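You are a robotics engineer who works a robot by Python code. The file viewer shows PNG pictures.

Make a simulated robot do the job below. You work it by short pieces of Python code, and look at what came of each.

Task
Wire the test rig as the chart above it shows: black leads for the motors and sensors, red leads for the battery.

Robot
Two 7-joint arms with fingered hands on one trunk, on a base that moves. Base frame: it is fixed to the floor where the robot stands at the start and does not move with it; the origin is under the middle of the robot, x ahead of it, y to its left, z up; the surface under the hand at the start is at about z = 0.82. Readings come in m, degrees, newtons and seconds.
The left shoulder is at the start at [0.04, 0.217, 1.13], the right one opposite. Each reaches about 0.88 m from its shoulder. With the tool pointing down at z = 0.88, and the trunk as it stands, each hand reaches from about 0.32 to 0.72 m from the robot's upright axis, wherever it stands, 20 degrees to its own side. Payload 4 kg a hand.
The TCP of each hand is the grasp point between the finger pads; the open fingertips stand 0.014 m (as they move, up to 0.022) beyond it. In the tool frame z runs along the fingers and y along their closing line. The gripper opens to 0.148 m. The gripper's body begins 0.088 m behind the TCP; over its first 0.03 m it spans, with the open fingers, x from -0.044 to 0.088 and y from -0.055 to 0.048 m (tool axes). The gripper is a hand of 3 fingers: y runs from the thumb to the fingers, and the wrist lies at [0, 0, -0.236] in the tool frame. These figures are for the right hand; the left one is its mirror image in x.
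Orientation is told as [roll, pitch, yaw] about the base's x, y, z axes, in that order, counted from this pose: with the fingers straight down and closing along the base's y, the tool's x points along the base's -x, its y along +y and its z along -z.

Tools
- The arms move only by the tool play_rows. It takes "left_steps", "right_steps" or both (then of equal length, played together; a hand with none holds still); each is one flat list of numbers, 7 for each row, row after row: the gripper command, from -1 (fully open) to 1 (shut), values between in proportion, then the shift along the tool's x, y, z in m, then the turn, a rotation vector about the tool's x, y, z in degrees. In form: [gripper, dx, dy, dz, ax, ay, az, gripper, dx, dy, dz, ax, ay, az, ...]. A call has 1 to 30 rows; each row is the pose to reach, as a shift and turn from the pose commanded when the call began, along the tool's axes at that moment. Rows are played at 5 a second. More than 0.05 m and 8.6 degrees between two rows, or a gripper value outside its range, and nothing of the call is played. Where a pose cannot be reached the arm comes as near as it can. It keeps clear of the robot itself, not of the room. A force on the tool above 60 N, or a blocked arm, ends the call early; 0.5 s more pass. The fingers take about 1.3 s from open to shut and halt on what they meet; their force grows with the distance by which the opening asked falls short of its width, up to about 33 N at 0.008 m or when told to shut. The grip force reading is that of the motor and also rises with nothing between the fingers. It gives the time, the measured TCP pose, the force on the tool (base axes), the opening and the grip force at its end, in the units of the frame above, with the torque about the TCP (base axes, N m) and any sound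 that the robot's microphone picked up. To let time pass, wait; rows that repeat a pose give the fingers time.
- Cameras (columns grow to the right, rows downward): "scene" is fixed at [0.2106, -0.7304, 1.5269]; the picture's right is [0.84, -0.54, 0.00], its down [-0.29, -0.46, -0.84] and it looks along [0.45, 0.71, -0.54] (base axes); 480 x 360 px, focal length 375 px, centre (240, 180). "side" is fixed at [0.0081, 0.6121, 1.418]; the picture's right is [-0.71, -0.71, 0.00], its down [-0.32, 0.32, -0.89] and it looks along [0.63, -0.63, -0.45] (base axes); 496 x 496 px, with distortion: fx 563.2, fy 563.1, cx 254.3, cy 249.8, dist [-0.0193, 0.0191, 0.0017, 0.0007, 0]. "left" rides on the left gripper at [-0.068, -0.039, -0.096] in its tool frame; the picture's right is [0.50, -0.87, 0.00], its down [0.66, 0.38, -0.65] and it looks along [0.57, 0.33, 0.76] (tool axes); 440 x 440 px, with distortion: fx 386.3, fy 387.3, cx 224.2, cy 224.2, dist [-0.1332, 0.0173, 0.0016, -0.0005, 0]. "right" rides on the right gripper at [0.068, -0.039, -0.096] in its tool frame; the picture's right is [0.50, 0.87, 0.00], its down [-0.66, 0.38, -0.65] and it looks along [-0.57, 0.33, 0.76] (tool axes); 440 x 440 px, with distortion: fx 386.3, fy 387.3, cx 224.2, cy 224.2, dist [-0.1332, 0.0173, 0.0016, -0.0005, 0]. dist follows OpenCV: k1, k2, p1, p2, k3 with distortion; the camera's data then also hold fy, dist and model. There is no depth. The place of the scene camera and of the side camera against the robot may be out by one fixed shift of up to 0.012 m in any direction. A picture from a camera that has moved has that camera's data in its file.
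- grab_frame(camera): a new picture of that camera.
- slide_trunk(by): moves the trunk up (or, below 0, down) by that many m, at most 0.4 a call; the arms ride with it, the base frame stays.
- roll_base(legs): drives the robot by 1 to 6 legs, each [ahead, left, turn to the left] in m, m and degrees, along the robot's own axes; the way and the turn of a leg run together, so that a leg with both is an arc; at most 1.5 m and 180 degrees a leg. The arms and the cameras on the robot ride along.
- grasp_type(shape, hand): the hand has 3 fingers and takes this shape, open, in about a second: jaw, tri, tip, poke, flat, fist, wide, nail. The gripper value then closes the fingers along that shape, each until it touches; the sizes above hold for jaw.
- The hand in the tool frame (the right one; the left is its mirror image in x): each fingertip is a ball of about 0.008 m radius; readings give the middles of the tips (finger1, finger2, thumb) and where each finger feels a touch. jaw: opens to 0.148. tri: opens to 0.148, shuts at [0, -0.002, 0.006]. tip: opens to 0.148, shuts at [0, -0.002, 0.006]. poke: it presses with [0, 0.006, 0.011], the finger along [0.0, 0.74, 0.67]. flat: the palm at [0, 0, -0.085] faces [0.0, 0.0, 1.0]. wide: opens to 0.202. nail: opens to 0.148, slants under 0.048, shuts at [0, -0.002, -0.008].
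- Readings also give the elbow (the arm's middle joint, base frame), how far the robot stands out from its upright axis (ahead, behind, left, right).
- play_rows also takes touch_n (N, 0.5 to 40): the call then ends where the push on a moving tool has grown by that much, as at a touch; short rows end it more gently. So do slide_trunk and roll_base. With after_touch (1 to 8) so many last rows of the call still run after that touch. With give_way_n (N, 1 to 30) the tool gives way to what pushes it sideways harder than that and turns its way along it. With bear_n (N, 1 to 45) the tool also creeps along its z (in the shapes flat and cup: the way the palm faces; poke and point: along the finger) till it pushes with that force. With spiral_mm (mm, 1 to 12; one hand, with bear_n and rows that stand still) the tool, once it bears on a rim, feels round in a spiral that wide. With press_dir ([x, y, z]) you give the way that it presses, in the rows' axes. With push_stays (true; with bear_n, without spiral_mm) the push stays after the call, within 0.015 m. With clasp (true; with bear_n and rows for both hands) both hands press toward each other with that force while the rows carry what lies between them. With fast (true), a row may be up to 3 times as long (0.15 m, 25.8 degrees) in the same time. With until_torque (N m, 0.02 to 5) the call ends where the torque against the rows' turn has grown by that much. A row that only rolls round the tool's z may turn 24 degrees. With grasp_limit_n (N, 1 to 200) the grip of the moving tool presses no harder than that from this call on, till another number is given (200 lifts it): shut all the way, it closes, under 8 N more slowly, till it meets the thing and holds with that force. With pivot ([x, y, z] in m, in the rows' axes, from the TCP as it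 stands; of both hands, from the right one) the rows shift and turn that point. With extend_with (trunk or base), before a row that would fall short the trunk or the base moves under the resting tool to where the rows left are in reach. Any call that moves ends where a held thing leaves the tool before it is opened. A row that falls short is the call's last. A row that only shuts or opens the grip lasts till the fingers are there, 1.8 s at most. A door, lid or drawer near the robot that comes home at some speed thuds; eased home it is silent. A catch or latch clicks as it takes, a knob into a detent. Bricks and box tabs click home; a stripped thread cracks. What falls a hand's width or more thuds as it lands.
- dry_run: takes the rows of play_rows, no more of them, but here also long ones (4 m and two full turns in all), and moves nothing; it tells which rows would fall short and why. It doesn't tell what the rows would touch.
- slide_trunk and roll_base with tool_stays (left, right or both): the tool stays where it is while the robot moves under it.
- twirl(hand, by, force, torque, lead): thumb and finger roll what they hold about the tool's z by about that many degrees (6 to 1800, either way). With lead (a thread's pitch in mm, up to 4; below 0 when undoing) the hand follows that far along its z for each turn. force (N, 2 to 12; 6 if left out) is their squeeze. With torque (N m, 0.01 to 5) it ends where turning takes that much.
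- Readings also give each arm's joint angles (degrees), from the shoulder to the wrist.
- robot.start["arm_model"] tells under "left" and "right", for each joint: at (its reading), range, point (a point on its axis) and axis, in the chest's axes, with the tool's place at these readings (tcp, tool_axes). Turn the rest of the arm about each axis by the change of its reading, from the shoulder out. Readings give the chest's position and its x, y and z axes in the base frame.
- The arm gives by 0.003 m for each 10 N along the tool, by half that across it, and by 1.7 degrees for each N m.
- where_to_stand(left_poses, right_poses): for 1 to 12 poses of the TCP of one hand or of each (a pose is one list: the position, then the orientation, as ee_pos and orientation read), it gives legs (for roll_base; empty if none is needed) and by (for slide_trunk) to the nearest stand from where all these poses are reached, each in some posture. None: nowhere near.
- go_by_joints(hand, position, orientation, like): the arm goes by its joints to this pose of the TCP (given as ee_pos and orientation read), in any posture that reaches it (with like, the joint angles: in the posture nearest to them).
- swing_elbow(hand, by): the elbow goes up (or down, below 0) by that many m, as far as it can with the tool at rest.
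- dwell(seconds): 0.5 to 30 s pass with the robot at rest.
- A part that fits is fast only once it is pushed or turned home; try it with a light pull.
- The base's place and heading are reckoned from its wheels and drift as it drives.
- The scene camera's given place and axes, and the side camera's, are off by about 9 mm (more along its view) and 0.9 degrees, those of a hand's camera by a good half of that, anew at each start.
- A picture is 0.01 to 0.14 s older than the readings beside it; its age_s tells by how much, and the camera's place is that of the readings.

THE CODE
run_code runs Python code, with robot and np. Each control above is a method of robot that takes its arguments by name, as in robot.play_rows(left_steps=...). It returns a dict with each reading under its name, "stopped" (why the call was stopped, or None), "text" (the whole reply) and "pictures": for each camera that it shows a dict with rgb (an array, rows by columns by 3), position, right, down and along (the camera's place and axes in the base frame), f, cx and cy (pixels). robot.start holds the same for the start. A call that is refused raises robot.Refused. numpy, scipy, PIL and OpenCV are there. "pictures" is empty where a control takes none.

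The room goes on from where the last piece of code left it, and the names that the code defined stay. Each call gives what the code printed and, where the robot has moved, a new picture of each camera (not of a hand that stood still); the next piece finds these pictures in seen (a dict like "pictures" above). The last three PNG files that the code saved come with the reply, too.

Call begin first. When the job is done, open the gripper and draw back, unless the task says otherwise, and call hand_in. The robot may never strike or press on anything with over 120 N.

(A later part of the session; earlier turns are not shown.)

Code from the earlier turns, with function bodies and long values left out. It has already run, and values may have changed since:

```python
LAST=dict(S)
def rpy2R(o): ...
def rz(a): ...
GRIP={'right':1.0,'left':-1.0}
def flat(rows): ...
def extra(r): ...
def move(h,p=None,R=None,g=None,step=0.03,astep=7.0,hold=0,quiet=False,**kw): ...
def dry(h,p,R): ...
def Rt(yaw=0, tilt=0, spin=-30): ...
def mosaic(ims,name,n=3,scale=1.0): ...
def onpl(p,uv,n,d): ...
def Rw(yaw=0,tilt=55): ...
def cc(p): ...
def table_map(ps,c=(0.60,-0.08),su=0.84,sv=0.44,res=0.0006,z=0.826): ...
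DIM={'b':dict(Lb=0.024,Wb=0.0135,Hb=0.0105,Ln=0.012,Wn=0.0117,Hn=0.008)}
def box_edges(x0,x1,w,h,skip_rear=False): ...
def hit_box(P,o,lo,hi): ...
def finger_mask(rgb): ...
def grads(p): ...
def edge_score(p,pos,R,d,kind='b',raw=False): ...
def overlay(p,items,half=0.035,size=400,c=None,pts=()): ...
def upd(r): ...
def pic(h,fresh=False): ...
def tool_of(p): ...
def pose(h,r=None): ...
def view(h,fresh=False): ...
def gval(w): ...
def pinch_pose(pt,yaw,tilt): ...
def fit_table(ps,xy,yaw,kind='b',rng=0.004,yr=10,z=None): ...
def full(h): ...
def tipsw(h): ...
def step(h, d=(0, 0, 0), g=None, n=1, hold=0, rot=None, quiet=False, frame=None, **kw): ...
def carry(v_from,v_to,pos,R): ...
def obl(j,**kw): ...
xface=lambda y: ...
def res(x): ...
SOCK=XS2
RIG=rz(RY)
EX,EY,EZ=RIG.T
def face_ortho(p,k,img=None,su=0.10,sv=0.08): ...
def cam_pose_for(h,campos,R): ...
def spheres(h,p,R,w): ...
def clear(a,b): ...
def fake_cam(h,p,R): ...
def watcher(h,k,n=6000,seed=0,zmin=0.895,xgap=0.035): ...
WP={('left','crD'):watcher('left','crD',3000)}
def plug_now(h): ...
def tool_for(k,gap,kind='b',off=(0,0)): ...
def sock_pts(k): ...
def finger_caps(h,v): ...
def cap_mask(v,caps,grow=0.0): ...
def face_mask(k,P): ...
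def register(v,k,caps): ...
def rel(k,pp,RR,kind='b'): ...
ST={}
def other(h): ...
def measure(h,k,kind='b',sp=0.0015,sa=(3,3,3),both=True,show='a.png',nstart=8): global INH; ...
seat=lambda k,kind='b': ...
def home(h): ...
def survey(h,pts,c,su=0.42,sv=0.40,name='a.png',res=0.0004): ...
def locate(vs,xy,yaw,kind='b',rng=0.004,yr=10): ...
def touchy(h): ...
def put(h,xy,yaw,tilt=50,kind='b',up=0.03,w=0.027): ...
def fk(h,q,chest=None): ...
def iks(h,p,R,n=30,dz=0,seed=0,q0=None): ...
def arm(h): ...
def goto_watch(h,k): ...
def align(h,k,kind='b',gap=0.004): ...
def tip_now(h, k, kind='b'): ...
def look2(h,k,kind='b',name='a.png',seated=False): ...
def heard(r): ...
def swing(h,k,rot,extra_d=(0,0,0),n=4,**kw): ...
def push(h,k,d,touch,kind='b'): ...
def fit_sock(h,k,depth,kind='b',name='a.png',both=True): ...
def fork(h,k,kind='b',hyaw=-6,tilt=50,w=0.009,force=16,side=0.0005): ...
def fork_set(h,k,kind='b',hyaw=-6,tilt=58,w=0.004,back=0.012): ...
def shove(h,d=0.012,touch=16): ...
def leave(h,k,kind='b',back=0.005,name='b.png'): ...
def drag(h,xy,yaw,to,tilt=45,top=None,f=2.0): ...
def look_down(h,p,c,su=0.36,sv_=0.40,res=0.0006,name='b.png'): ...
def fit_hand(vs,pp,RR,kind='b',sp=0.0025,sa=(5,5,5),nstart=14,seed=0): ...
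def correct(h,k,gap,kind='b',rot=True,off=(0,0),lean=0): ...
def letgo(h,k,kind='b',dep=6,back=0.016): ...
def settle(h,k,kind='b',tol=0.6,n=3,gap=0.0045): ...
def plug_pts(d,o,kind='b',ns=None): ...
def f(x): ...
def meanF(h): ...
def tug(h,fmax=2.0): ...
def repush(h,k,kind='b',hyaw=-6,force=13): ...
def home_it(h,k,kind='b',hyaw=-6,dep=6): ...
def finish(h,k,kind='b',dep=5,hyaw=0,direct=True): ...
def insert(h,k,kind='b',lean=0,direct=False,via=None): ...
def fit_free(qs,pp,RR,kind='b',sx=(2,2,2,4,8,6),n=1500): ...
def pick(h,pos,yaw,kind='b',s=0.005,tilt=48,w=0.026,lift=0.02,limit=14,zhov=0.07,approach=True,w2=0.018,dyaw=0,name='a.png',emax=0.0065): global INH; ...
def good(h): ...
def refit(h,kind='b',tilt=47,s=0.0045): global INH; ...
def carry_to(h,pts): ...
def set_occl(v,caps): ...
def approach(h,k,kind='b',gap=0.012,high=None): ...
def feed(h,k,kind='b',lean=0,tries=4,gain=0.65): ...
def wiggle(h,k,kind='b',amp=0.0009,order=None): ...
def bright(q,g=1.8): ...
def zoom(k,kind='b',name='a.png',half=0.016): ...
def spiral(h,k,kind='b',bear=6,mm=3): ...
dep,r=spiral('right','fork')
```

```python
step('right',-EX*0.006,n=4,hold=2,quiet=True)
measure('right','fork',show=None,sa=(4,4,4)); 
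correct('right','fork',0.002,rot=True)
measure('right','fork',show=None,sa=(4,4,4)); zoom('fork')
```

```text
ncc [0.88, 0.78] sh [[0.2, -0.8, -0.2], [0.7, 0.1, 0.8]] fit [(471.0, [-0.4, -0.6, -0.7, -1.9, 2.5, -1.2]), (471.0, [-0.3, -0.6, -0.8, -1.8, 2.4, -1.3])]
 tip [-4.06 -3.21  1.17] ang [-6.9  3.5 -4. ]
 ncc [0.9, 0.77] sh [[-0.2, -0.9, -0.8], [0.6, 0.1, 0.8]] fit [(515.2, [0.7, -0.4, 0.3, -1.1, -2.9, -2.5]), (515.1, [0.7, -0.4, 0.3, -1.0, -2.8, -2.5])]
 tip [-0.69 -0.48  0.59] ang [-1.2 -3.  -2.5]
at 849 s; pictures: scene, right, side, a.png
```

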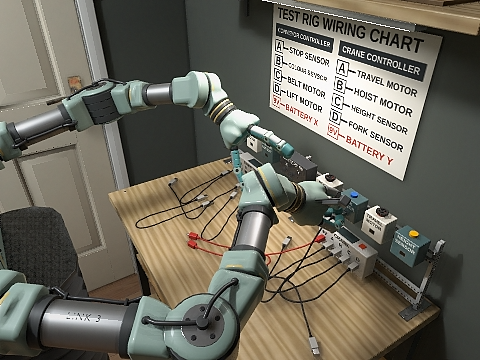

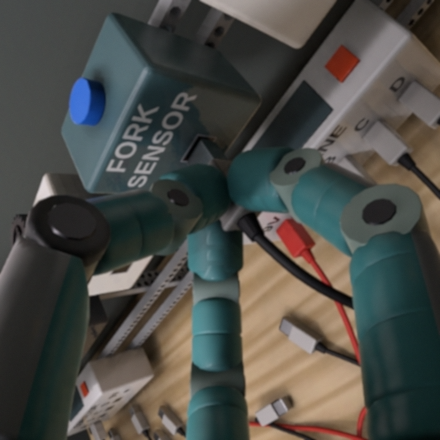

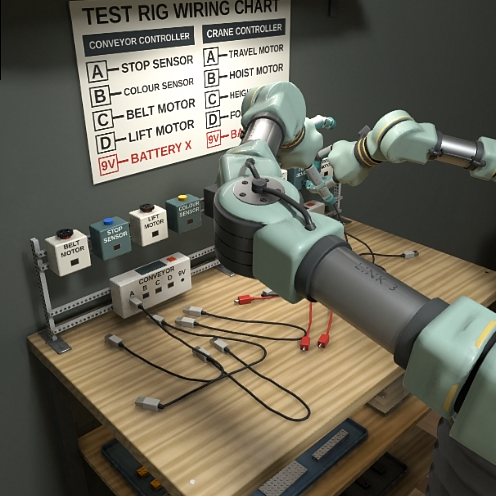

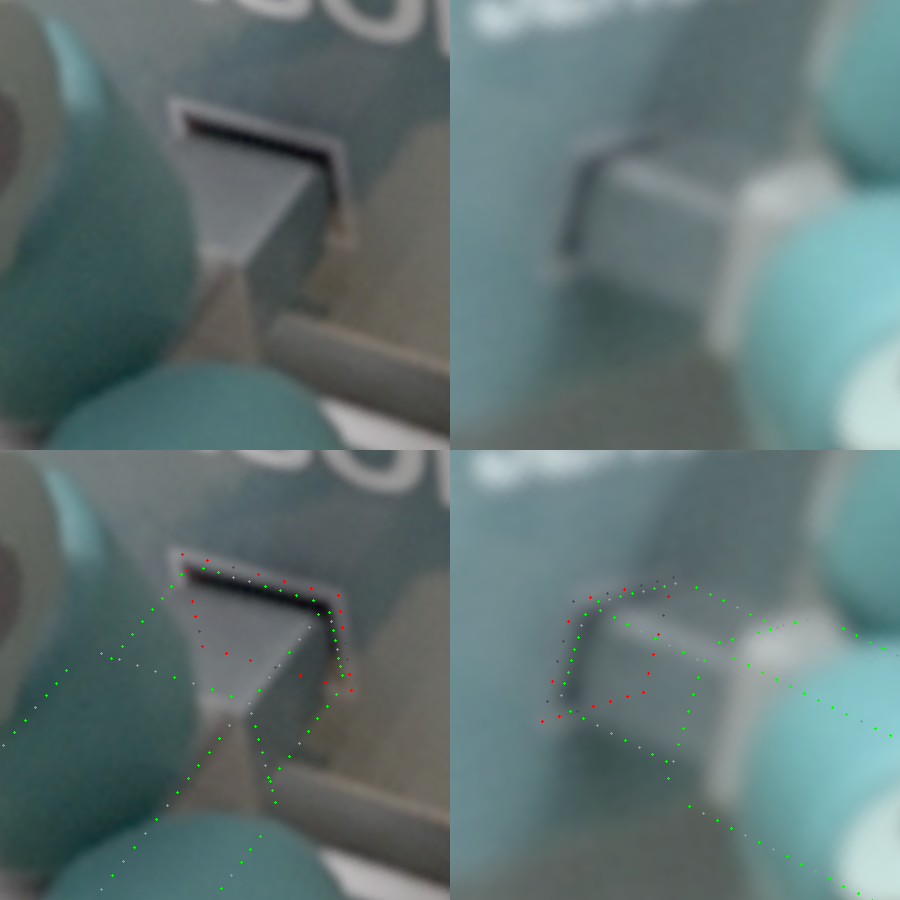

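```python
ST['off']=ST['tp']-(pose('right')[0]+np.array(LAST['right_ee_pos']))/2-EX*0.001
r=step('right',EX*0.002-EZ*0.0003,n=3,quiet=True)
r=step('right',EX*0.008,n=10,touch_n=4,quiet=True); print(tip_now('right','fork'),r['stopped'],LAST['right_contact_force'])
look2('right','fork',name='b.png')
```

```text
[ 6.9646 -0.5622  1.3003] stopped in row 10 (right hand): the force on the tool changed by as much as was asked; the commanded pose now lies on the row's line, as far along as the tool got [-0.7, -0.8, 0.5]
at 852 s; pictures: scene, right, side, b.png
```

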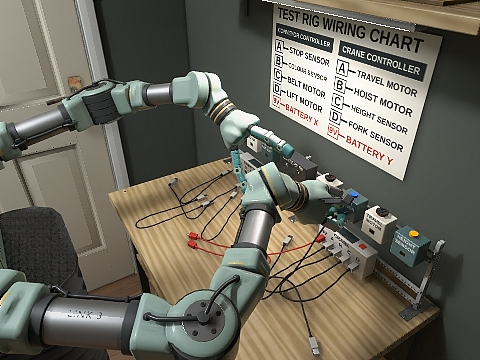

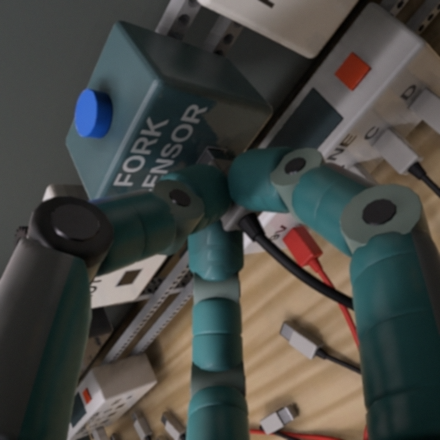

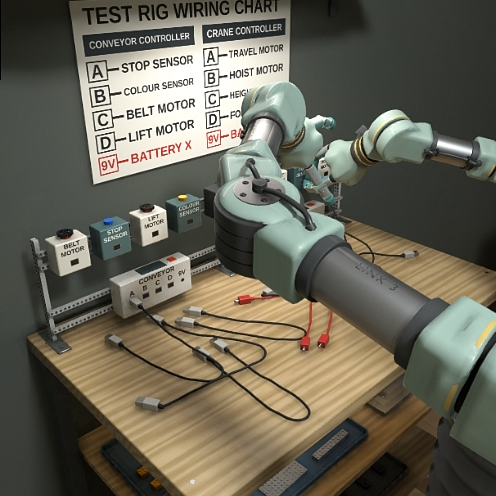

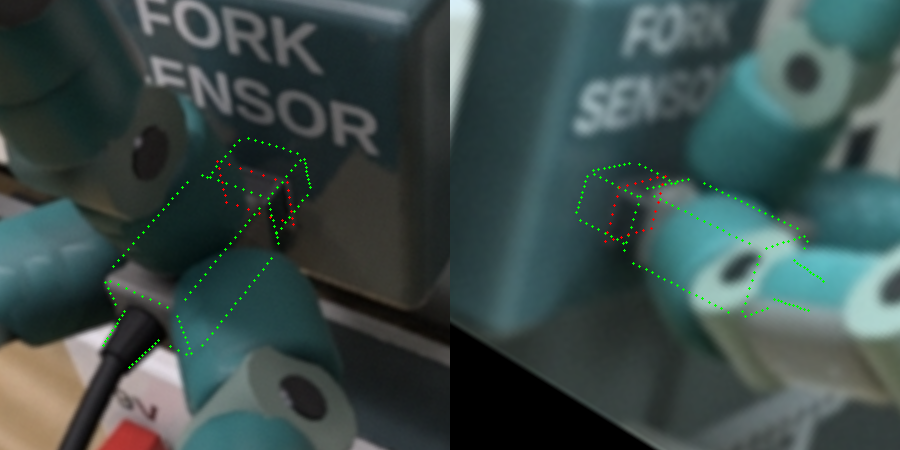

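```python
ok=finish('right','fork',dep=7)
if ok:
    step('right',-EX*0.04+EZ*0.03,n=5,quiet=True); home('left')
    move('right',[0.58,-0.46,1.08],Rt(0,20,80),quiet=True)
    sv=survey('right',[[0.58,-0.55,1.05],[0.60,-0.42,1.08]],(0.60,-0.30),0.46,0.32,res=0.0006,name='c.png')
```

```text
>> heard: snap
 pushed to [13.  -0.8  1.6] F [-7.8, 0.3, 0.1]  ['heard: snap'] right_touch: [[0.0062, 0.0064, 0.0053], [-0.0077, 0.0062, 0.0045], [0.0001, 0.0008, 0.0073]]
 pushed to [14.3 -1.5  0.1] F [-9.9, 0.8, 0.0]  [] right_touch: [[0.0063, 0.007, 0.0051], [-0.008, 0.0058, 0.0047], [-0.0007, 0.0011, 0.0059]]
 eased [-2.0, 0.2, 0.9]
 left [-1.0, -0.6, 0.0] None
 in socket: depth 11.4 pitch 0.1 yaw 1.7 roll -4.1 ncc [0.91, 0.8]
at 875 s; pictures: scene, right, left, side, b.png, c.png
```

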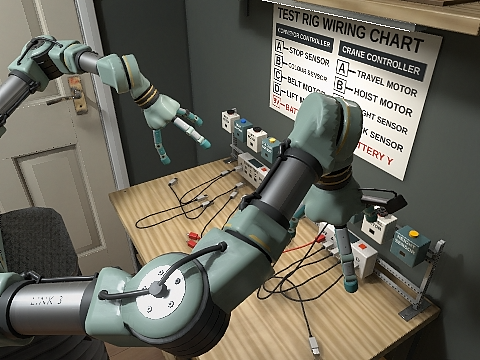

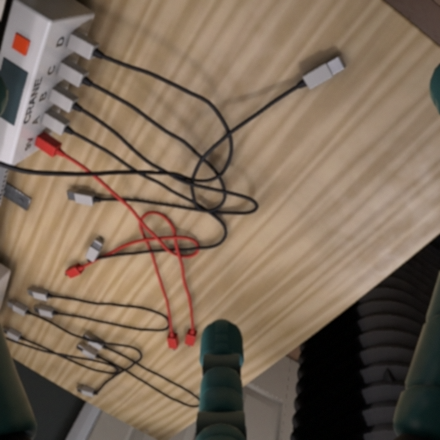

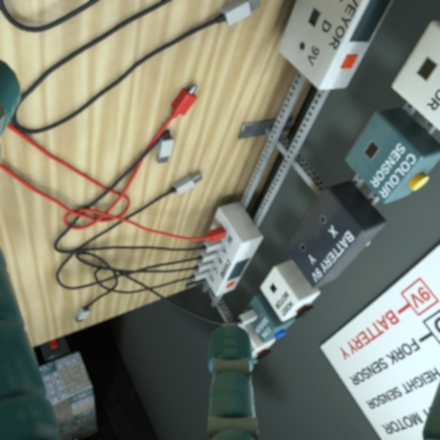

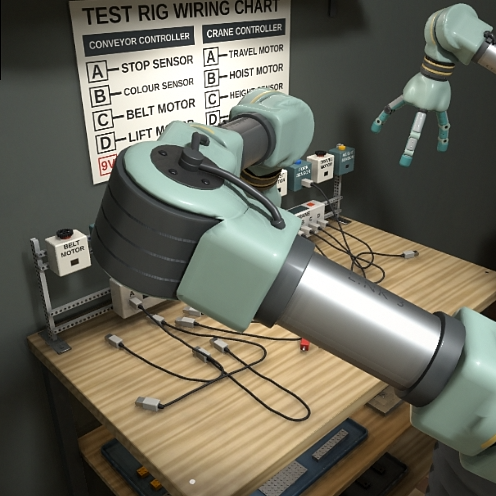

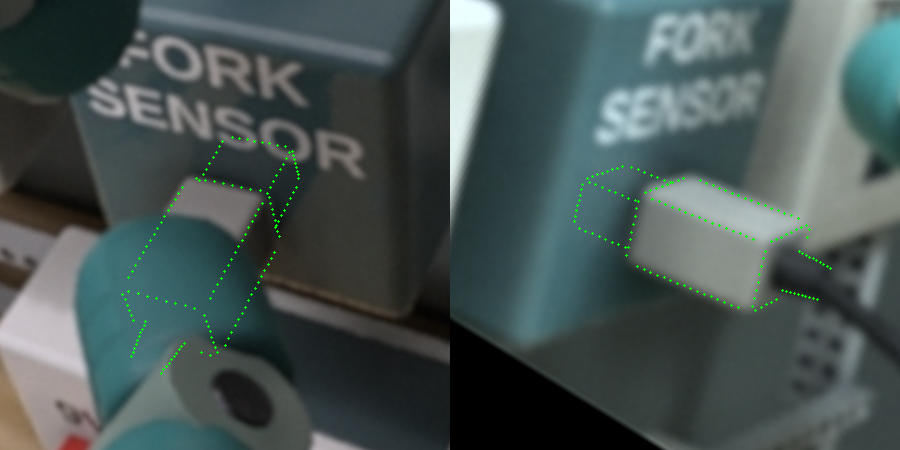

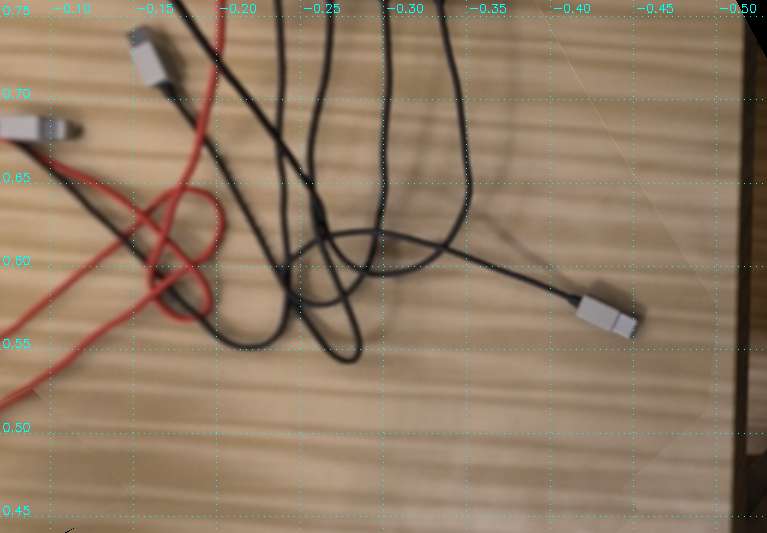

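```python
def enter(h,k,kind='b',lean=0,tries=5,tol=0.5):
    # call after measure(); returns depth
    def nudge(gain,ln=0,rot=False):
        e=ST['e']/1000
        correct(h,k,0.0042,kind,rot=rot,lean=ln,off=(e[1]*(1-gain),e[2]*(1-gain))); measure(h,k,kind,sp=0.001,sa=(2.5,2.5,2.5),show=None,nstart=5)
    if lean: nudge(0.7,lean)
    for i in range(tries):
        for j in range(3):
            if max(abs(ST['e'][1:]))<tol and ST['e'][0]>-6: break
            nudge(0.55 if max(abs(ST['e'][1:]))<1.3 else 0.8)
        ST['off']=ST['tp']-(pose(h)[0]+np.array(LAST[h+'_ee_pos']))/2
        e=ST['e']/1000; g=-e[0]
        R_=rpy2R(LAST[h+'_orientation']); lat=-(EY*e[1]+EZ*e[2])*0.5
        xs=np.arange(0.0008,g+0.0055,0.0008)
        rows=[[GRIP[h],*(R_.T@(EX*x+lat*min(1,x/0.002))),0,0,0] for x in xs]
        r=upd(robot.play_rows(**{h+'_steps':flat(rows)},touch_n=3)); t=tip_now(h,k,kind)
        print(' entry',i,t.round(1),'stopped' if r['stopped'] else '',LAST[h+'_width'])
        if r['stopped'] and 'left the tool' in r['stopped']: print(r['stopped']); return -1
        if not r['stopped'] or t[0]>3.3: break
        step(h,-EX*(0.0045+max(0,t[0])/1000),n=5,hold=2,quiet=True); measure(h,k,kind,show=None,nstart=6)
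        if abs(ST['a'][0])>1.5 or abs(ST['a'][1])>3: nudge(0.7,lean,True)
    else: return 0
    if not r['stopped']: r=step(h,EX*0.005,n=7,touch_n=5,quiet=True)
    t=tip_now(h,k,kind); print(' fed to',t.round(1),LAST[h+'_contact_force'],touchy(h)); return t[0]
def insert(h,k,kind='b',lean=0,direct=True):
    goto_watch(other(h),k)
    if not approach(h,k,kind): return False
    measure(h,k,kind,0.0025,(5,5,5),show=None,nstart=14); ims=ST['im']
    if min(q['ncc'] for q in ST['qs'])<0.4: print('unsure'); mosaic(ims,'a.png',2); return False
    correct(h,k,0.0045,kind); measure(h,k,kind,show=None); ims=ims+ST['im']
    dep=enter(h,k,kind,lean); mosaic(ims,'a.png',4,0.5)
    if dep<3.3: look2(h,k,kind,name='b.png'); return False
    return finish(h,k,kind,dep,hyaw=2*lean,direct=direct)
pos,yaw,vv=locate(sv,(0.574,-0.431),-114)
move('right',*pinch_pose([0.57,-0.42,0.99],-60,45),g=gval(0.029),quiet=True)
print(dry('right',*pinch_pose([0.58,-0.42,0.83],yaw+18,47)))
ok=pick('right',pos,yaw,s=0.005,tilt=47,name='c.png',dyaw=18,w=0.029,limit=16); arm('right')
if ok: refit('right')
```

```text
located [ 0.5773 -0.4185  0.8267] -116.4 1296 2
every row is in reach
right fingertips at the last pose, as now bent (base frame): [[0.571, -0.417, 0.836], [0.592, -0.42, 0.836], [0.579, -0.435, 0.852]]
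 located [ 0.5764 -0.4181  0.8267] -114.7 416 1
 located [ 0.5753 -0.4184  0.8267] -116.2 500 1
 pinch in plug frame [4.9 1.7 2.9] right_touch: [[0.0165, 0.0141, 0.0154], [-0.0172, 0.0152, 0.0142], -]
 down2 right_touch: [-, [-0.0155, 0.014, 0.0108], -] F 1.09 dz 0.0009775
 held w 0.0089 15.8 [[0.0128, 0.0056, 0.0055], [-0.0112, 0.0059, 0.0048], [-0.0001, -0.0035, 0.0033]] right_touch: [[0.007, 0.0061, 0.0055], [-0.0059, 0.0063, 0.0047], [0.0003, -0.0001, 0.0053]]
 in hand 280.9 [-1.0, 1.3, -2.8, -0.1, 3.9, 3.4] tips in plug [5.2 0.  4.1]
right [96.6, 31.3, -119.0, 71.7, 117.4, -128.3, 2.8] elbow [0.3644, -0.3802, 1.1193]
 in hand 270.1 [-1.5, -2.7, -3.1, 0.9, 4.1, -5.0] tips in plug [ 5.1 -0.1  4.2]
at 895 s; pictures: scene, right, side, c.png
```

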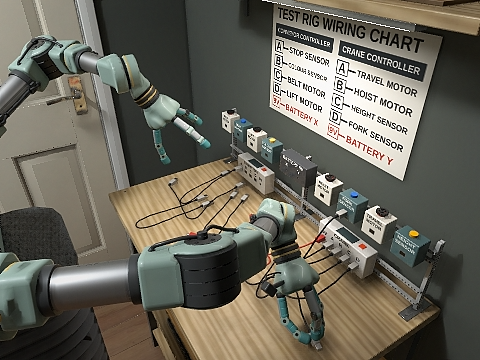

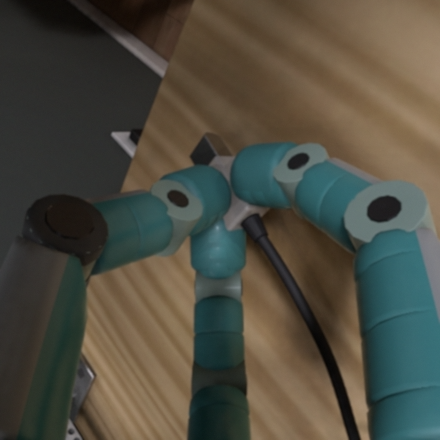

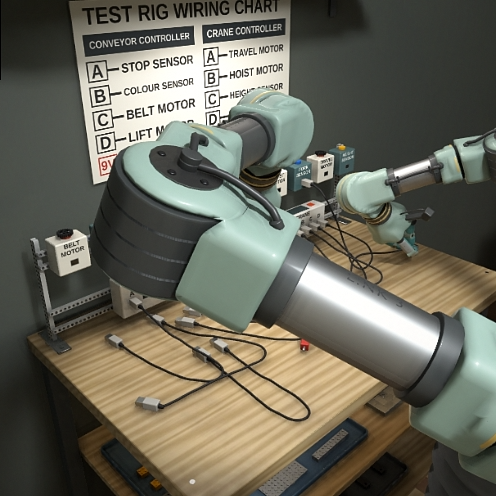

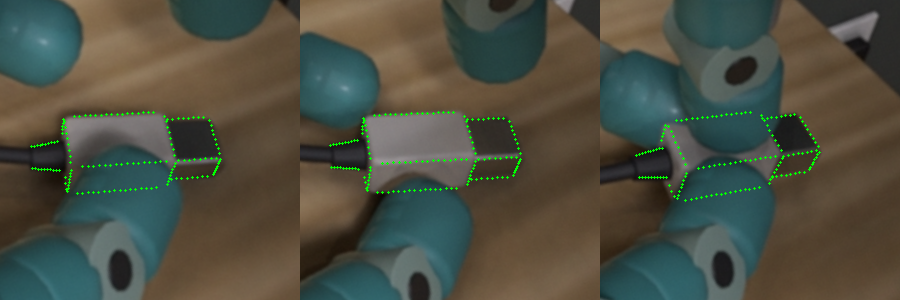

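```python
ok=carry_to('right',[([0.59,-0.43,0.91],-65),([0.64,-0.44,0.97],-20),([0.69,-0.447,0.99],0)])
txt=dry('left',*WP[('left','height')]); print(txt)
if ok and txt.startswith('every'): ok=insert('right','height')
```

```text
at [0.59, -0.43, 0.91] F [ 0.18 -0.06  0.  ] w 0.0076
 at [0.64, -0.44, 0.97] F [ 0.09  0.23 -0.26] w 0.0086
 at [0.69, -0.447, 0.99] F [ 0.23  0.05 -0.19] w 0.0082
every row is in reach
left fingertips at the last pose, as now bent (base frame): [[0.621, -0.28, 1.014], [0.622, -0.356, 1.134], [0.716, -0.251, 1.115]]
 ncc [0.53, 0.59] sh [[1.6, -1.4, 0.5], [-0.3, -0.2, 0.1]] fit [(483.7, [-1.7, -0.9, 0.2, 0.6, 0.4, -1.9]), (483.6, [-1.7, -0.8, 0.2, 0.6, 0.3, -1.9])]
 tip [-13.16   0.02   0.13] ang [ 0.6  0.6 -1.8]
 ncc [0.49, 0.44] sh [[0.5, -0.9, -0.2], [-0.1, -0.1, 0.1]] fit [(504.3, [0.5, 0.3, -0.4, -0.0, -0.1, 0.1]), (504.3, [0.5, 0.3, -0.4, 0.0, -0.1, 0.1])]
 tip [-4.89  0.08 -0.09] ang [ 0.1 -0.3 -0. ]
 entry 0 [ 3.  -0.8  0.6] stopped 0.0087
 ncc [0.47, 0.48] sh [[1.2, -1.0, 0.3], [-0.3, -0.2, 0.1]] fit [(509.9, [-0.4, -0.2, 0.4, 0.3, -0.8, -0.5]), (509.9, [-0.4, -0.2, 0.4, 0.3, -0.7, -0.5])]
 tip [-3.56 -0.07  0.74] ang [ 0.5 -1.1 -0.6]
 ncc [0.46, 0.43] sh [[0.2, -1.6, -1.0], [-0.1, -0.1, 0.1]] fit [(509.1, [0.1, 0.1, -0.1, 0.3, -0.3, -0.2]), (509.1, [0.1, 0.1, -0.1, 0.3, -0.2, -0.2])]
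 tip [-4.53 -0.45  0.13] ang [ 0.7 -1.3 -0.8]
 entry 1 [ 2.5 -0.6  0.1] stopped 0.0087
 ncc [0.47, 0.44] sh [[0.5, -0.7, -0.1], [-0.1, -0.1, 0.0]] fit [(502.4, [0.1, 0.2, -0.2, 0.3, -0.1, 0.0]), (502.3, [0.1, 0.2, -0.2, 0.2, -0.1, 0.1])]
 tip [-4.67 -0.45 -0.33] ang [ 1.  -1.5 -0.7]
 entry 2 [ 3.3 -0.2  0.3] stopped 0.009
 fed to [ 3.3 -0.2  0.3] [-2.4, -1.0, 0.6] right_touch: [[0.0075, 0.0059, 0.0046], [-0.0063, 0.0063, 0.0036], [0.0001, 0.0016, 0.0071]]
  >> heard: snap
 pushed to [12.9 -0.2 -0.1] F [-7.2, 0.5, -0.6]  ['heard: snap'] right_touch: [[0.0069, 0.007, 0.0046], [-0.0072, 0.0064, 0.0034], [0.0, 0.0013, 0.0059]]
 pushed to [13.  -0.3 -0.1] F [-9.8, 1.1, 0.4]  [] right_touch: [[0.0073, 0.0065, 0.0058], [-0.0075, 0.0057, 0.0047], [-0.0003, 0.0018, 0.0059]]
 eased [-4.2, -0.5, 0.1]
 left [-0.3, 0.7, -0.2] None
 in socket: depth 11.4 pitch -0.2 yaw 1.5 roll -5.7 ncc [0.53, 0.49]
at 943 s; pictures: scene, right, left, side, a.png, b.png
```

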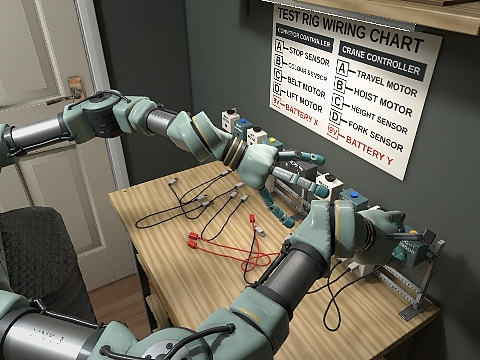

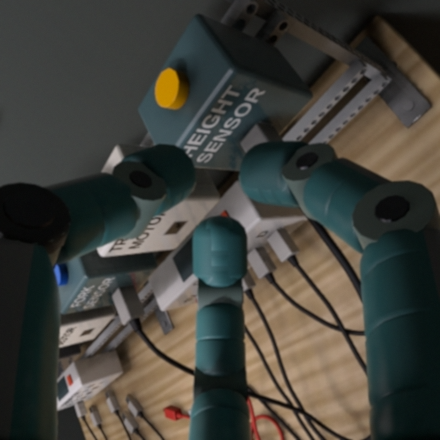

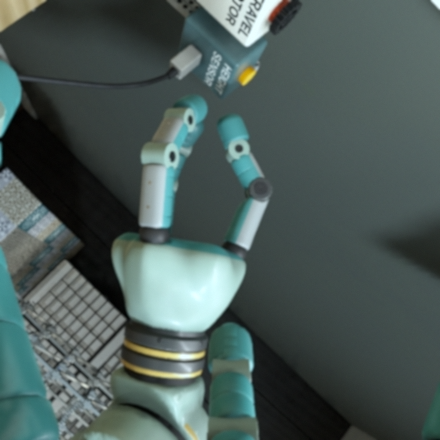

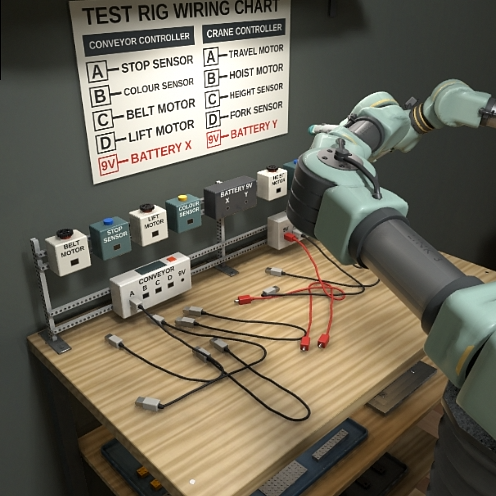

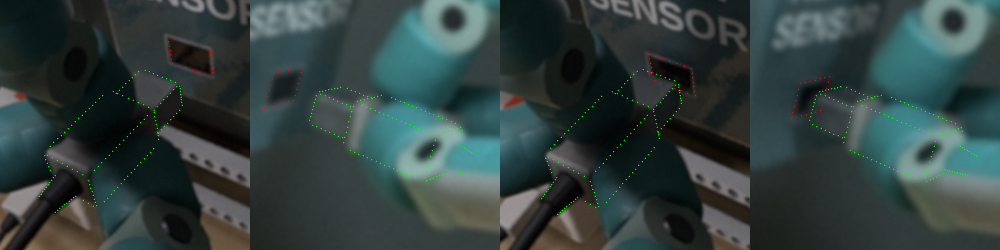

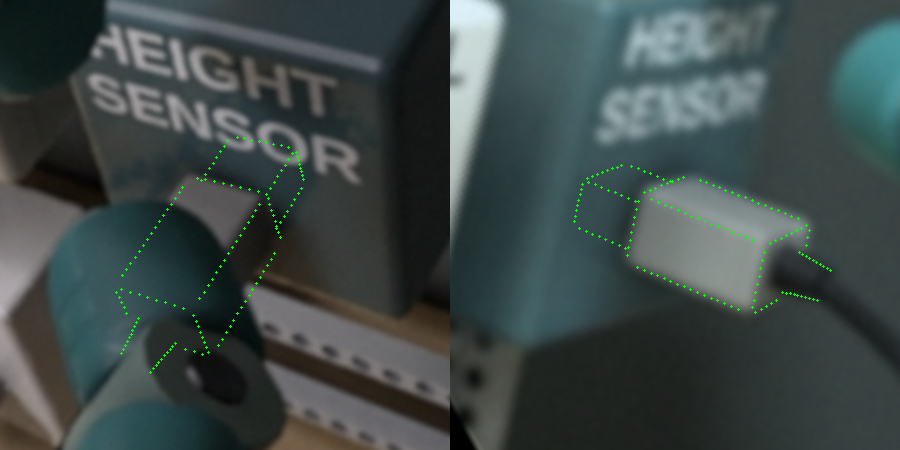

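```python
step('right',-EX*0.04+EZ*0.03,n=5,quiet=True); home('left')
move('right',[0.58,-0.34,1.09],Rt(0,20,80),quiet=True)
sv=survey('right',[[0.58,-0.36,1.07],[0.62,-0.22,1.0]],(0.62,-0.17),0.42,0.32,res=0.0004,name='c.png')
```

```text
at 953 s; pictures: scene, right, left, side, c.png
```

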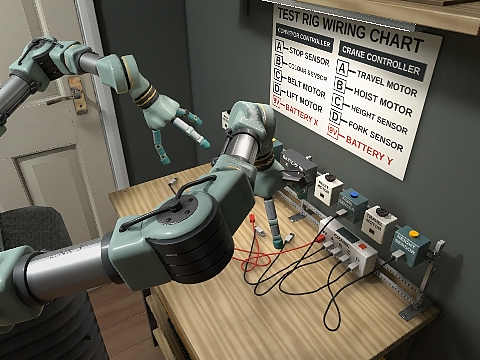

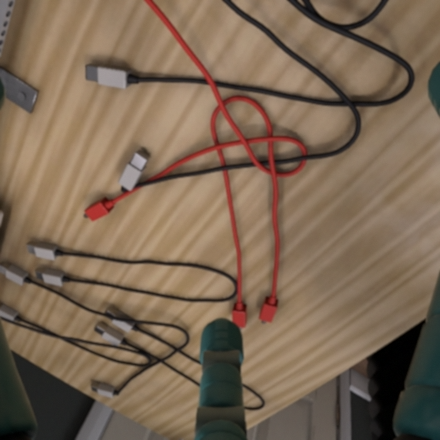

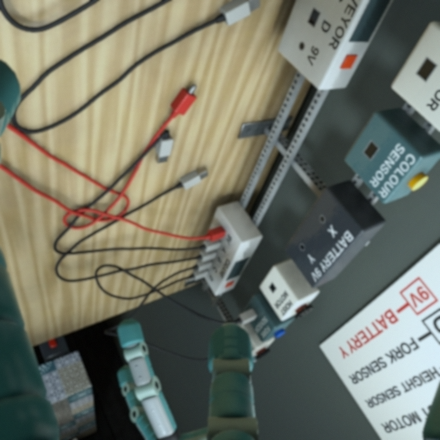

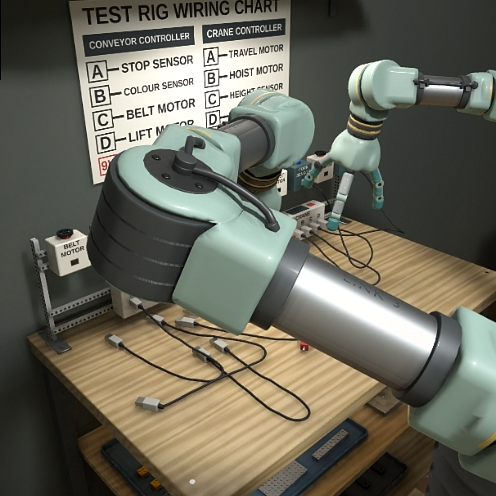

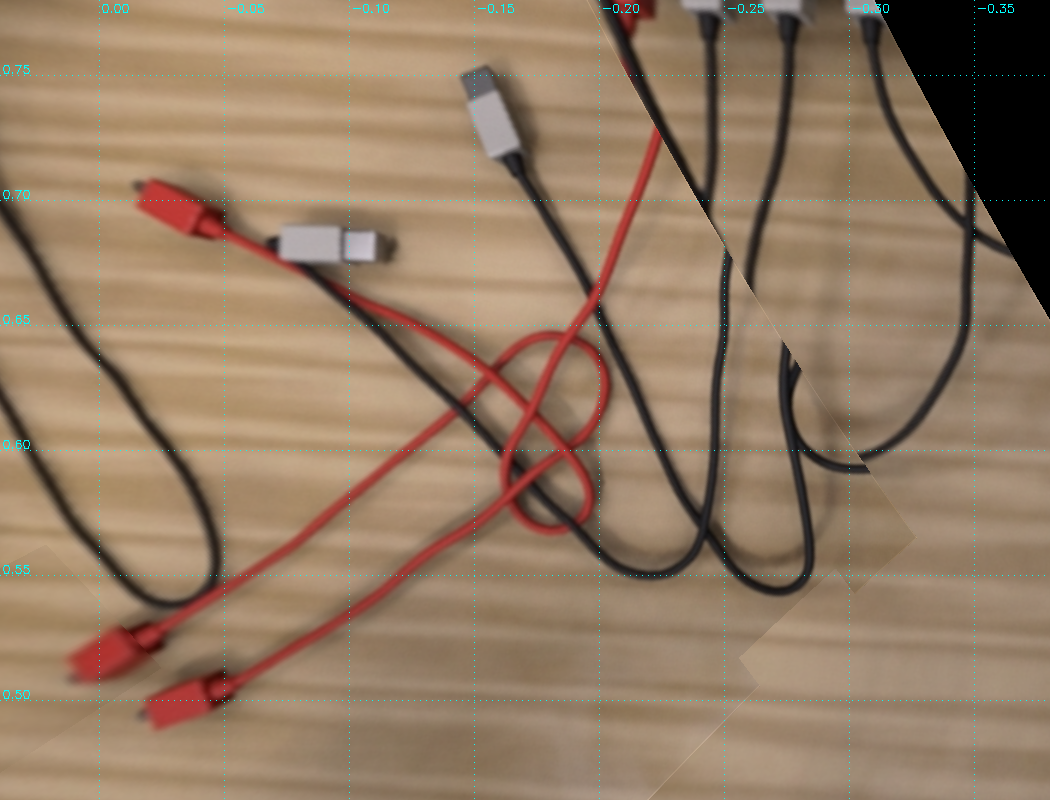

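```python
move('right',[0.64,-0.12,0.95],Rw(0,25),quiet=True)
r=upd(robot.grasp_type(shape='poke',hand='right')); print(r['right_fingertips'],r['right_width'])
r=step('right',hold=3,quiet=True); print(r['right_fingertips'])
T=np.array(r['right_fingertips'])@Rw(0,25).T; print(T)
pos,yaw,vv=locate(sv[1:],(0.682,-0.088),-91)
```

```text
[[0.0147, 0.0082, -0.0294], [-0.0146, 0.0077, -0.0293], [-0.0002, 0.0042, 0.0048]] 0.0002
[[0.0166, 0.0094, -0.0335], [-0.0161, 0.0099, -0.0323], [0.0002, -0.0002, 0.0063]]
[[-0.0227 -0.0166  0.0264]
 [-0.0226  0.0161  0.0251]
 [ 0.0028 -0.0002 -0.0056]]
 located [ 0.6821 -0.0767  0.8267] -92.8 688 1
at 958 s; pictures: scene, right, side
```

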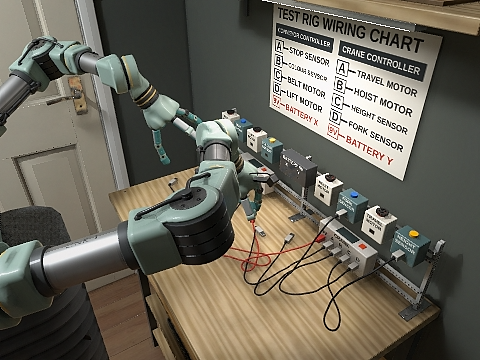

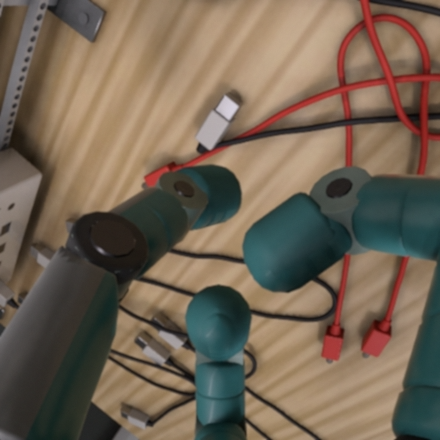

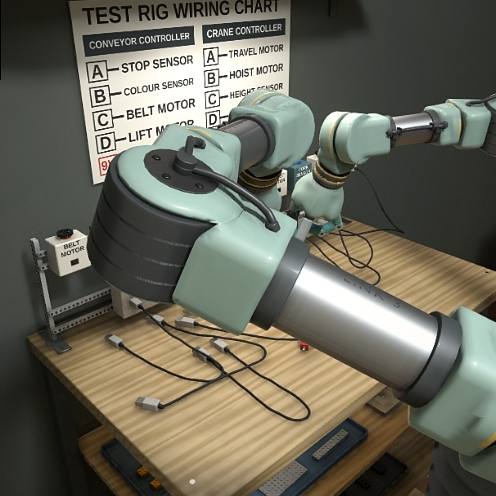

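```python
PK=np.array([0,0.001,0.006]); Rp=Rw(0,30)
def poke_to(h,pt,R=None,**kw):
    R=Rp if R is None else R
    return move(h,np.array(pt)-R@PK,R,quiet=True,**kw)
poke_to('right',[0.665,-0.102,0.86],hold=2)
r=poke_to('right',[0.665,-0.102,0.8335],step=0.003,touch_n=2); print(touchy('right'))
for pt in ([0.685,-0.099,0.8315],[0.702,-0.096,0.831],[0.716,-0.091,0.831]):
    r=poke_to('right',pt,step=0.003,touch_n=3,hold=1); print(touchy('right'))
step('right',(-0.005,-0.004,0),n=2,quiet=True); step('right',(0,0,0.05),n=5,quiet=True)
r=upd(robot.grasp_type(shape='jaw',hand='right')); GRIP['right']=-1
sv=look_down('right',[0.65,-0.17,0.97],(0.68,-0.10),0.22,0.18,0.0004,'c.png')
```

```text
None
None
None
None
at 972 s; pictures: scene, right, side, c.png
```

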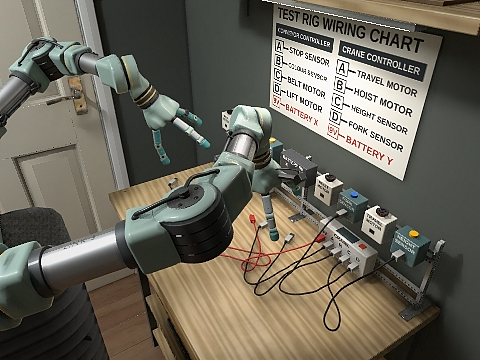

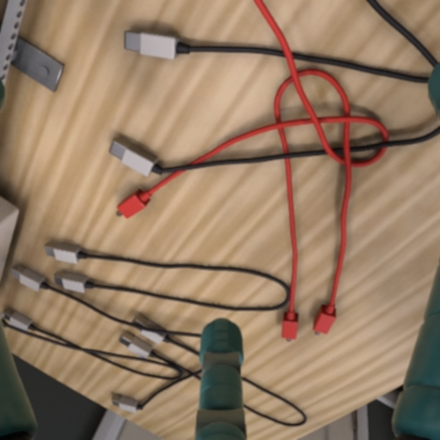

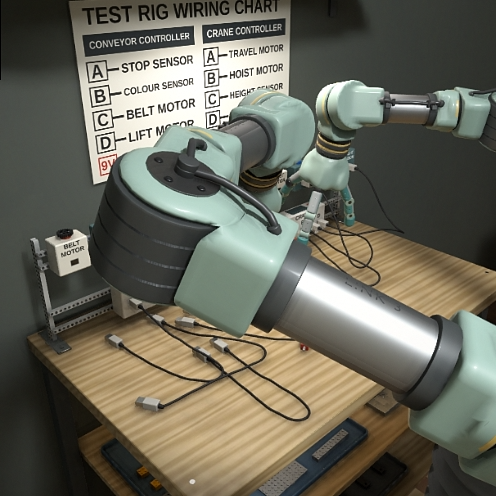

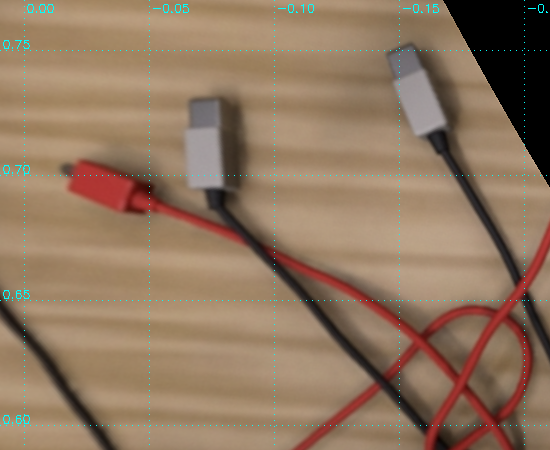

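```python
pos,yaw,vv=locate(sv,(0.711,-0.075),3)
ok=pick('right',pos,yaw,s=0.006,tilt=42,w=0.024,name='c.png',limit=16,emax=0.0085)
def regrip(h,xy,yaw,kind='b',tilt=48,t0=42,s=0.0045):
    move(h,*pinch_pose([xy[0],xy[1],0.848],yaw,t0),step=0.008,quiet=True)
    put(h,xy,yaw,tilt=t0,up=0.016)
    c=np.array([xy[0],xy[1],0])+rz(yaw)@[0.011,0,0]
    pos,y2,_=locate([view(h)],c[:2],yaw,kind,rng=0.006,yr=20)
    return pick(h,pos,y2,kind,s=s,tilt=tilt,approach=False,name='b.png',limit=16)
if ok and not good('right'): ok=regrip('right',(0.718,-0.095),5)
print(ok,good('right'))
```

```text
located [ 0.6941 -0.0769  0.8267] 3.6 563 1
 located [ 0.6937 -0.0771  0.8267] 2.4 360 1
 located [ 0.6936 -0.0779  0.8267] 2.5 442 1
 pinch in plug frame [6.3 0.9 7.9] right_touch: [-, [-0.0337, 0.021, -0.0011], -]
 down2 right_touch: [-, [-0.0268, 0.0165, 0.0023], -] F 1.01 dz 0.0009975000000000001
 held w 0.0039 11.3 [[0.0112, 0.0045, 0.0056], [-0.0124, 0.0048, 0.0051], [0.0007, -0.002, 0.0043]] right_touch: [[0.0065, 0.0056, 0.0062], [-0.0067, 0.0051, 0.0049], [0.0004, 0.0015, 0.0075]]
 in hand 234.7 [1.6, -2.4, -2.5, 0.7, 5.6, -5.5] tips in plug [4.4 0.7 3.6]
 put [ 0.9938 -0.3962  4.5041] right_touch: [[0.0067, 0.0053, 0.0063], [-0.0075, 0.0051, 0.0043], [0.0, 0.0023, 0.0072]]
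 located [ 0.716  -0.0962  0.8267] 1.3 367 1
 located [ 0.7158 -0.0959  0.8267] 2.7 397 1
 located [ 0.7156 -0.097   0.8267] 2.5 453 1
 pinch in plug frame [3.7 0.4 2.3] right_touch: [[0.0205, 0.0169, 0.0111], [-0.0176, 0.0147, 0.0128], -]
 down2 right_touch: [[0.0144, 0.0125, 0.0123], [-0.0125, 0.0133, 0.0117], -] F 3.06 dz 0.00048499999999999997
 held w 0.0094 16.7 [[0.0112, 0.0054, 0.0051], [-0.0132, 0.0058, 0.0034], [-0.0005, -0.0038, 0.003]] right_touch: [[0.0061, 0.0054, 0.0055], [-0.0082, 0.0047, 0.0041], [-0.0002, 0.0002, 0.0053]]
 in hand 275.7 [0.4, 1.3, -0.2, 0.6, 0.0, 1.5] tips in plug [3.  0.5 3.8]
True True
at 1012 s; pictures: scene, right, side, c.png, b.png
```

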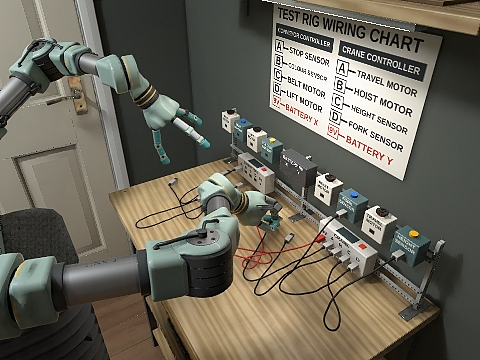

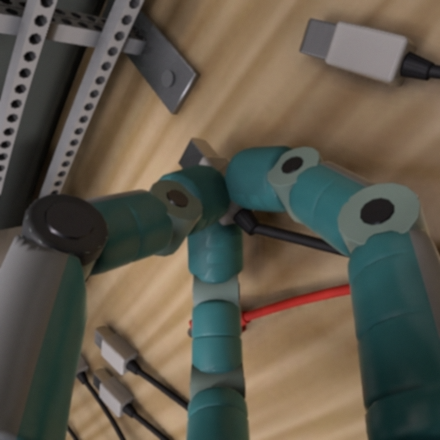

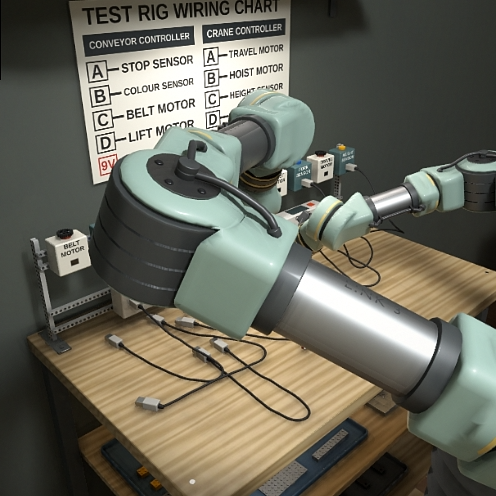

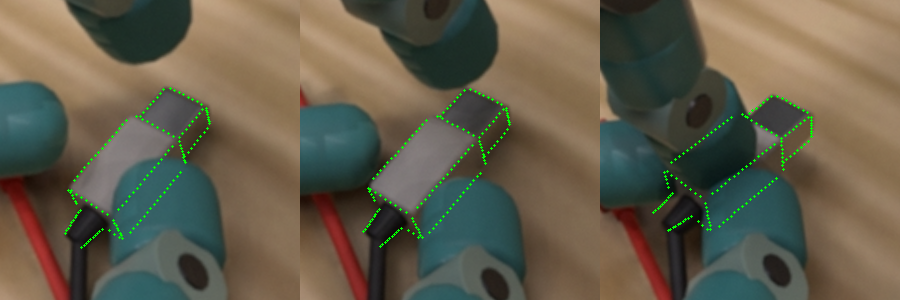

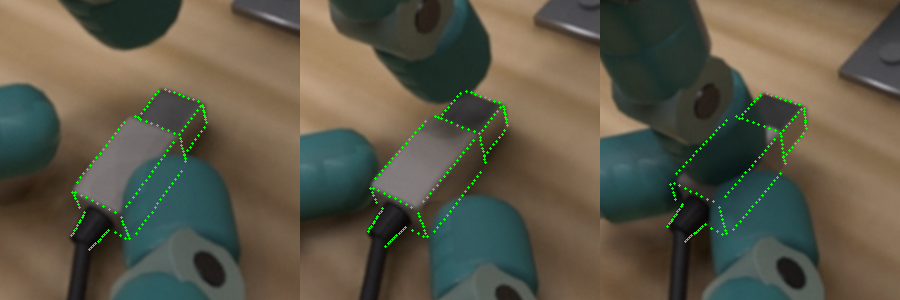

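```python
ok=carry_to('right',[([0.68,-0.125,0.92],0),([0.64,-0.20,0.985],-5),([0.635,-0.29,1.0],-10),([0.665,-0.365,1.0],-5),([0.70,-0.369,0.995],0)])
```

```text
at [0.68, -0.125, 0.92] F [ 0.   -0.08 -0.12] w 0.0082
 at [0.64, -0.2, 0.985] F [ 0.    0.07 -0.17] w 0.0091
 at [0.635, -0.29, 1.0] F [-0.13  0.06 -0.61] w 0.0091
 at [0.665, -0.365, 1.0] F [-0.07 -0.17 -0.31] w 0.0092
 at [0.7, -0.369, 0.995] F [ 0.09  0.39 -0.11] w 0.0092
at 1033 s; pictures: scene, right, side
```

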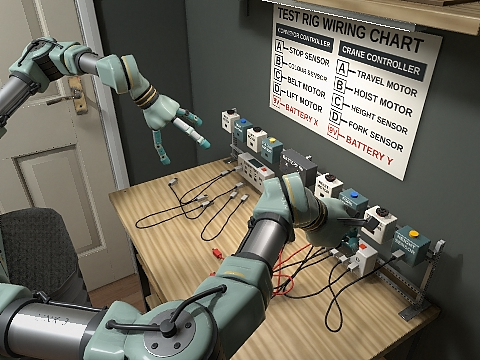

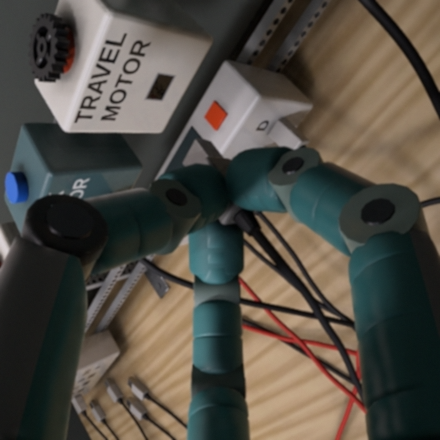

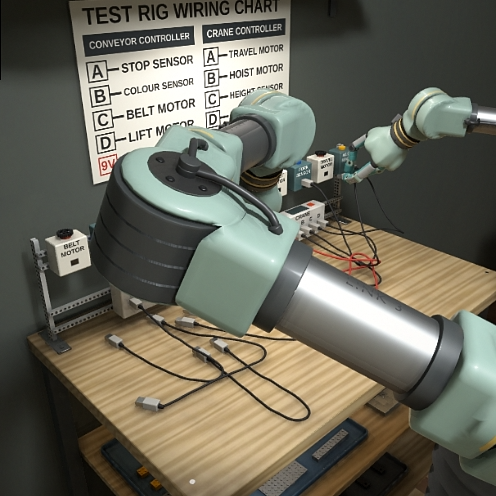

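```python
ok=insert('right','travel')
if ok:
    step('right',-EX*0.04+EZ*0.03,n=5,quiet=True); home('left')
    move('right',[0.58,-0.34,1.09],Rt(0,20,80),quiet=True)
    sv=survey('right',[[0.56,-0.42,1.07],[0.58,-0.25,1.03]],(0.60,-0.22),0.42,0.38,res=0.0005,name='c.png')
```

```text
ncc [0.93, 0.75] sh [[0.1, -1.7, -1.0], [0.2, 0.0, 0.2]] fit [(502.0, [-0.1, -0.3, -2.5, 0.1, 3.6, -1.7]), (502.0, [-0.1, -0.3, -2.5, 0.1, 3.6, -1.7])]
 tip [-12.14  -0.4   -2.29] ang [ 0.2  3.6 -1.6]
 ncc [0.84, 0.61] sh [[0.5, -0.9, -0.1], [0.3, 0.2, -0.1]] fit [(514.1, [3.8, -0.7, 0.6, 0.3, -2.4, -1.4]), (514.1, [3.8, -0.7, 0.6, 0.3, -2.5, -1.5])]
 tip [-0.66 -0.51  0.93] ang [ 0.3 -2.4 -1.7]
 ncc [0.9, 0.69] sh [[0.3, -0.0, 0.3], [0.4, 0.2, -0.1]] fit [(487.6, [-1.1, 0.6, -0.7, 0.4, -0.9, -0.5]), (487.6, [-1.1, 0.6, -0.6, 0.3, -0.9, -0.5])]
 tip [-6.12 -1.29  1.11] ang [ 0.7 -3.5 -2.2]
 ncc [0.85, 0.64] sh [[0.7, -0.3, 0.5], [0.2, 0.1, -0.0]] fit [(474.2, [-0.4, -0.3, 0.1, 0.5, -0.3, -0.7]), (474.1, [-0.4, -0.3, 0.2, 0.6, -0.4, -0.7])]
 tip [-4.22 -0.31 -0.23] ang [ 1.2 -3.8 -2.9]
 entry 0 [ 4.4 -1.  -0.2] stopped 0.0095
 fed to [ 4.4 -1.  -0.2] [-0.2, -0.5, 0.0] right_touch: [[0.0053, 0.0045, 0.0052], [-0.007, 0.0068, 0.0043], [0.0003, 0.0015, 0.0064]]
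  >> heard: snap
 pushed to [13.4 -0.4  0.3] F [-6.4, -1.1, 0.5]  ['heard: snap'] right_touch: [[0.006, 0.0064, 0.0035], [-0.0086, 0.006, 0.0037], [0.0, 0.0006, 0.005]]
 pushed to [13.9 -0.3  0.4] F [-9.5, -0.3, -0.3]  [] right_touch: [[0.0056, 0.0059, 0.0043], [-0.008, 0.0061, 0.0039], [-0.0009, 0.0004, 0.006]]
 eased [-2.0, -1.2, 0.7]
 left [0.7, -0.5, -0.1] None
 in socket: depth 11.3 pitch 0.5 yaw 1.9 roll -5.5 ncc [0.89, 0.7]
at 1066 s; pictures: scene, right, side, a.png, b.png, c.png
```

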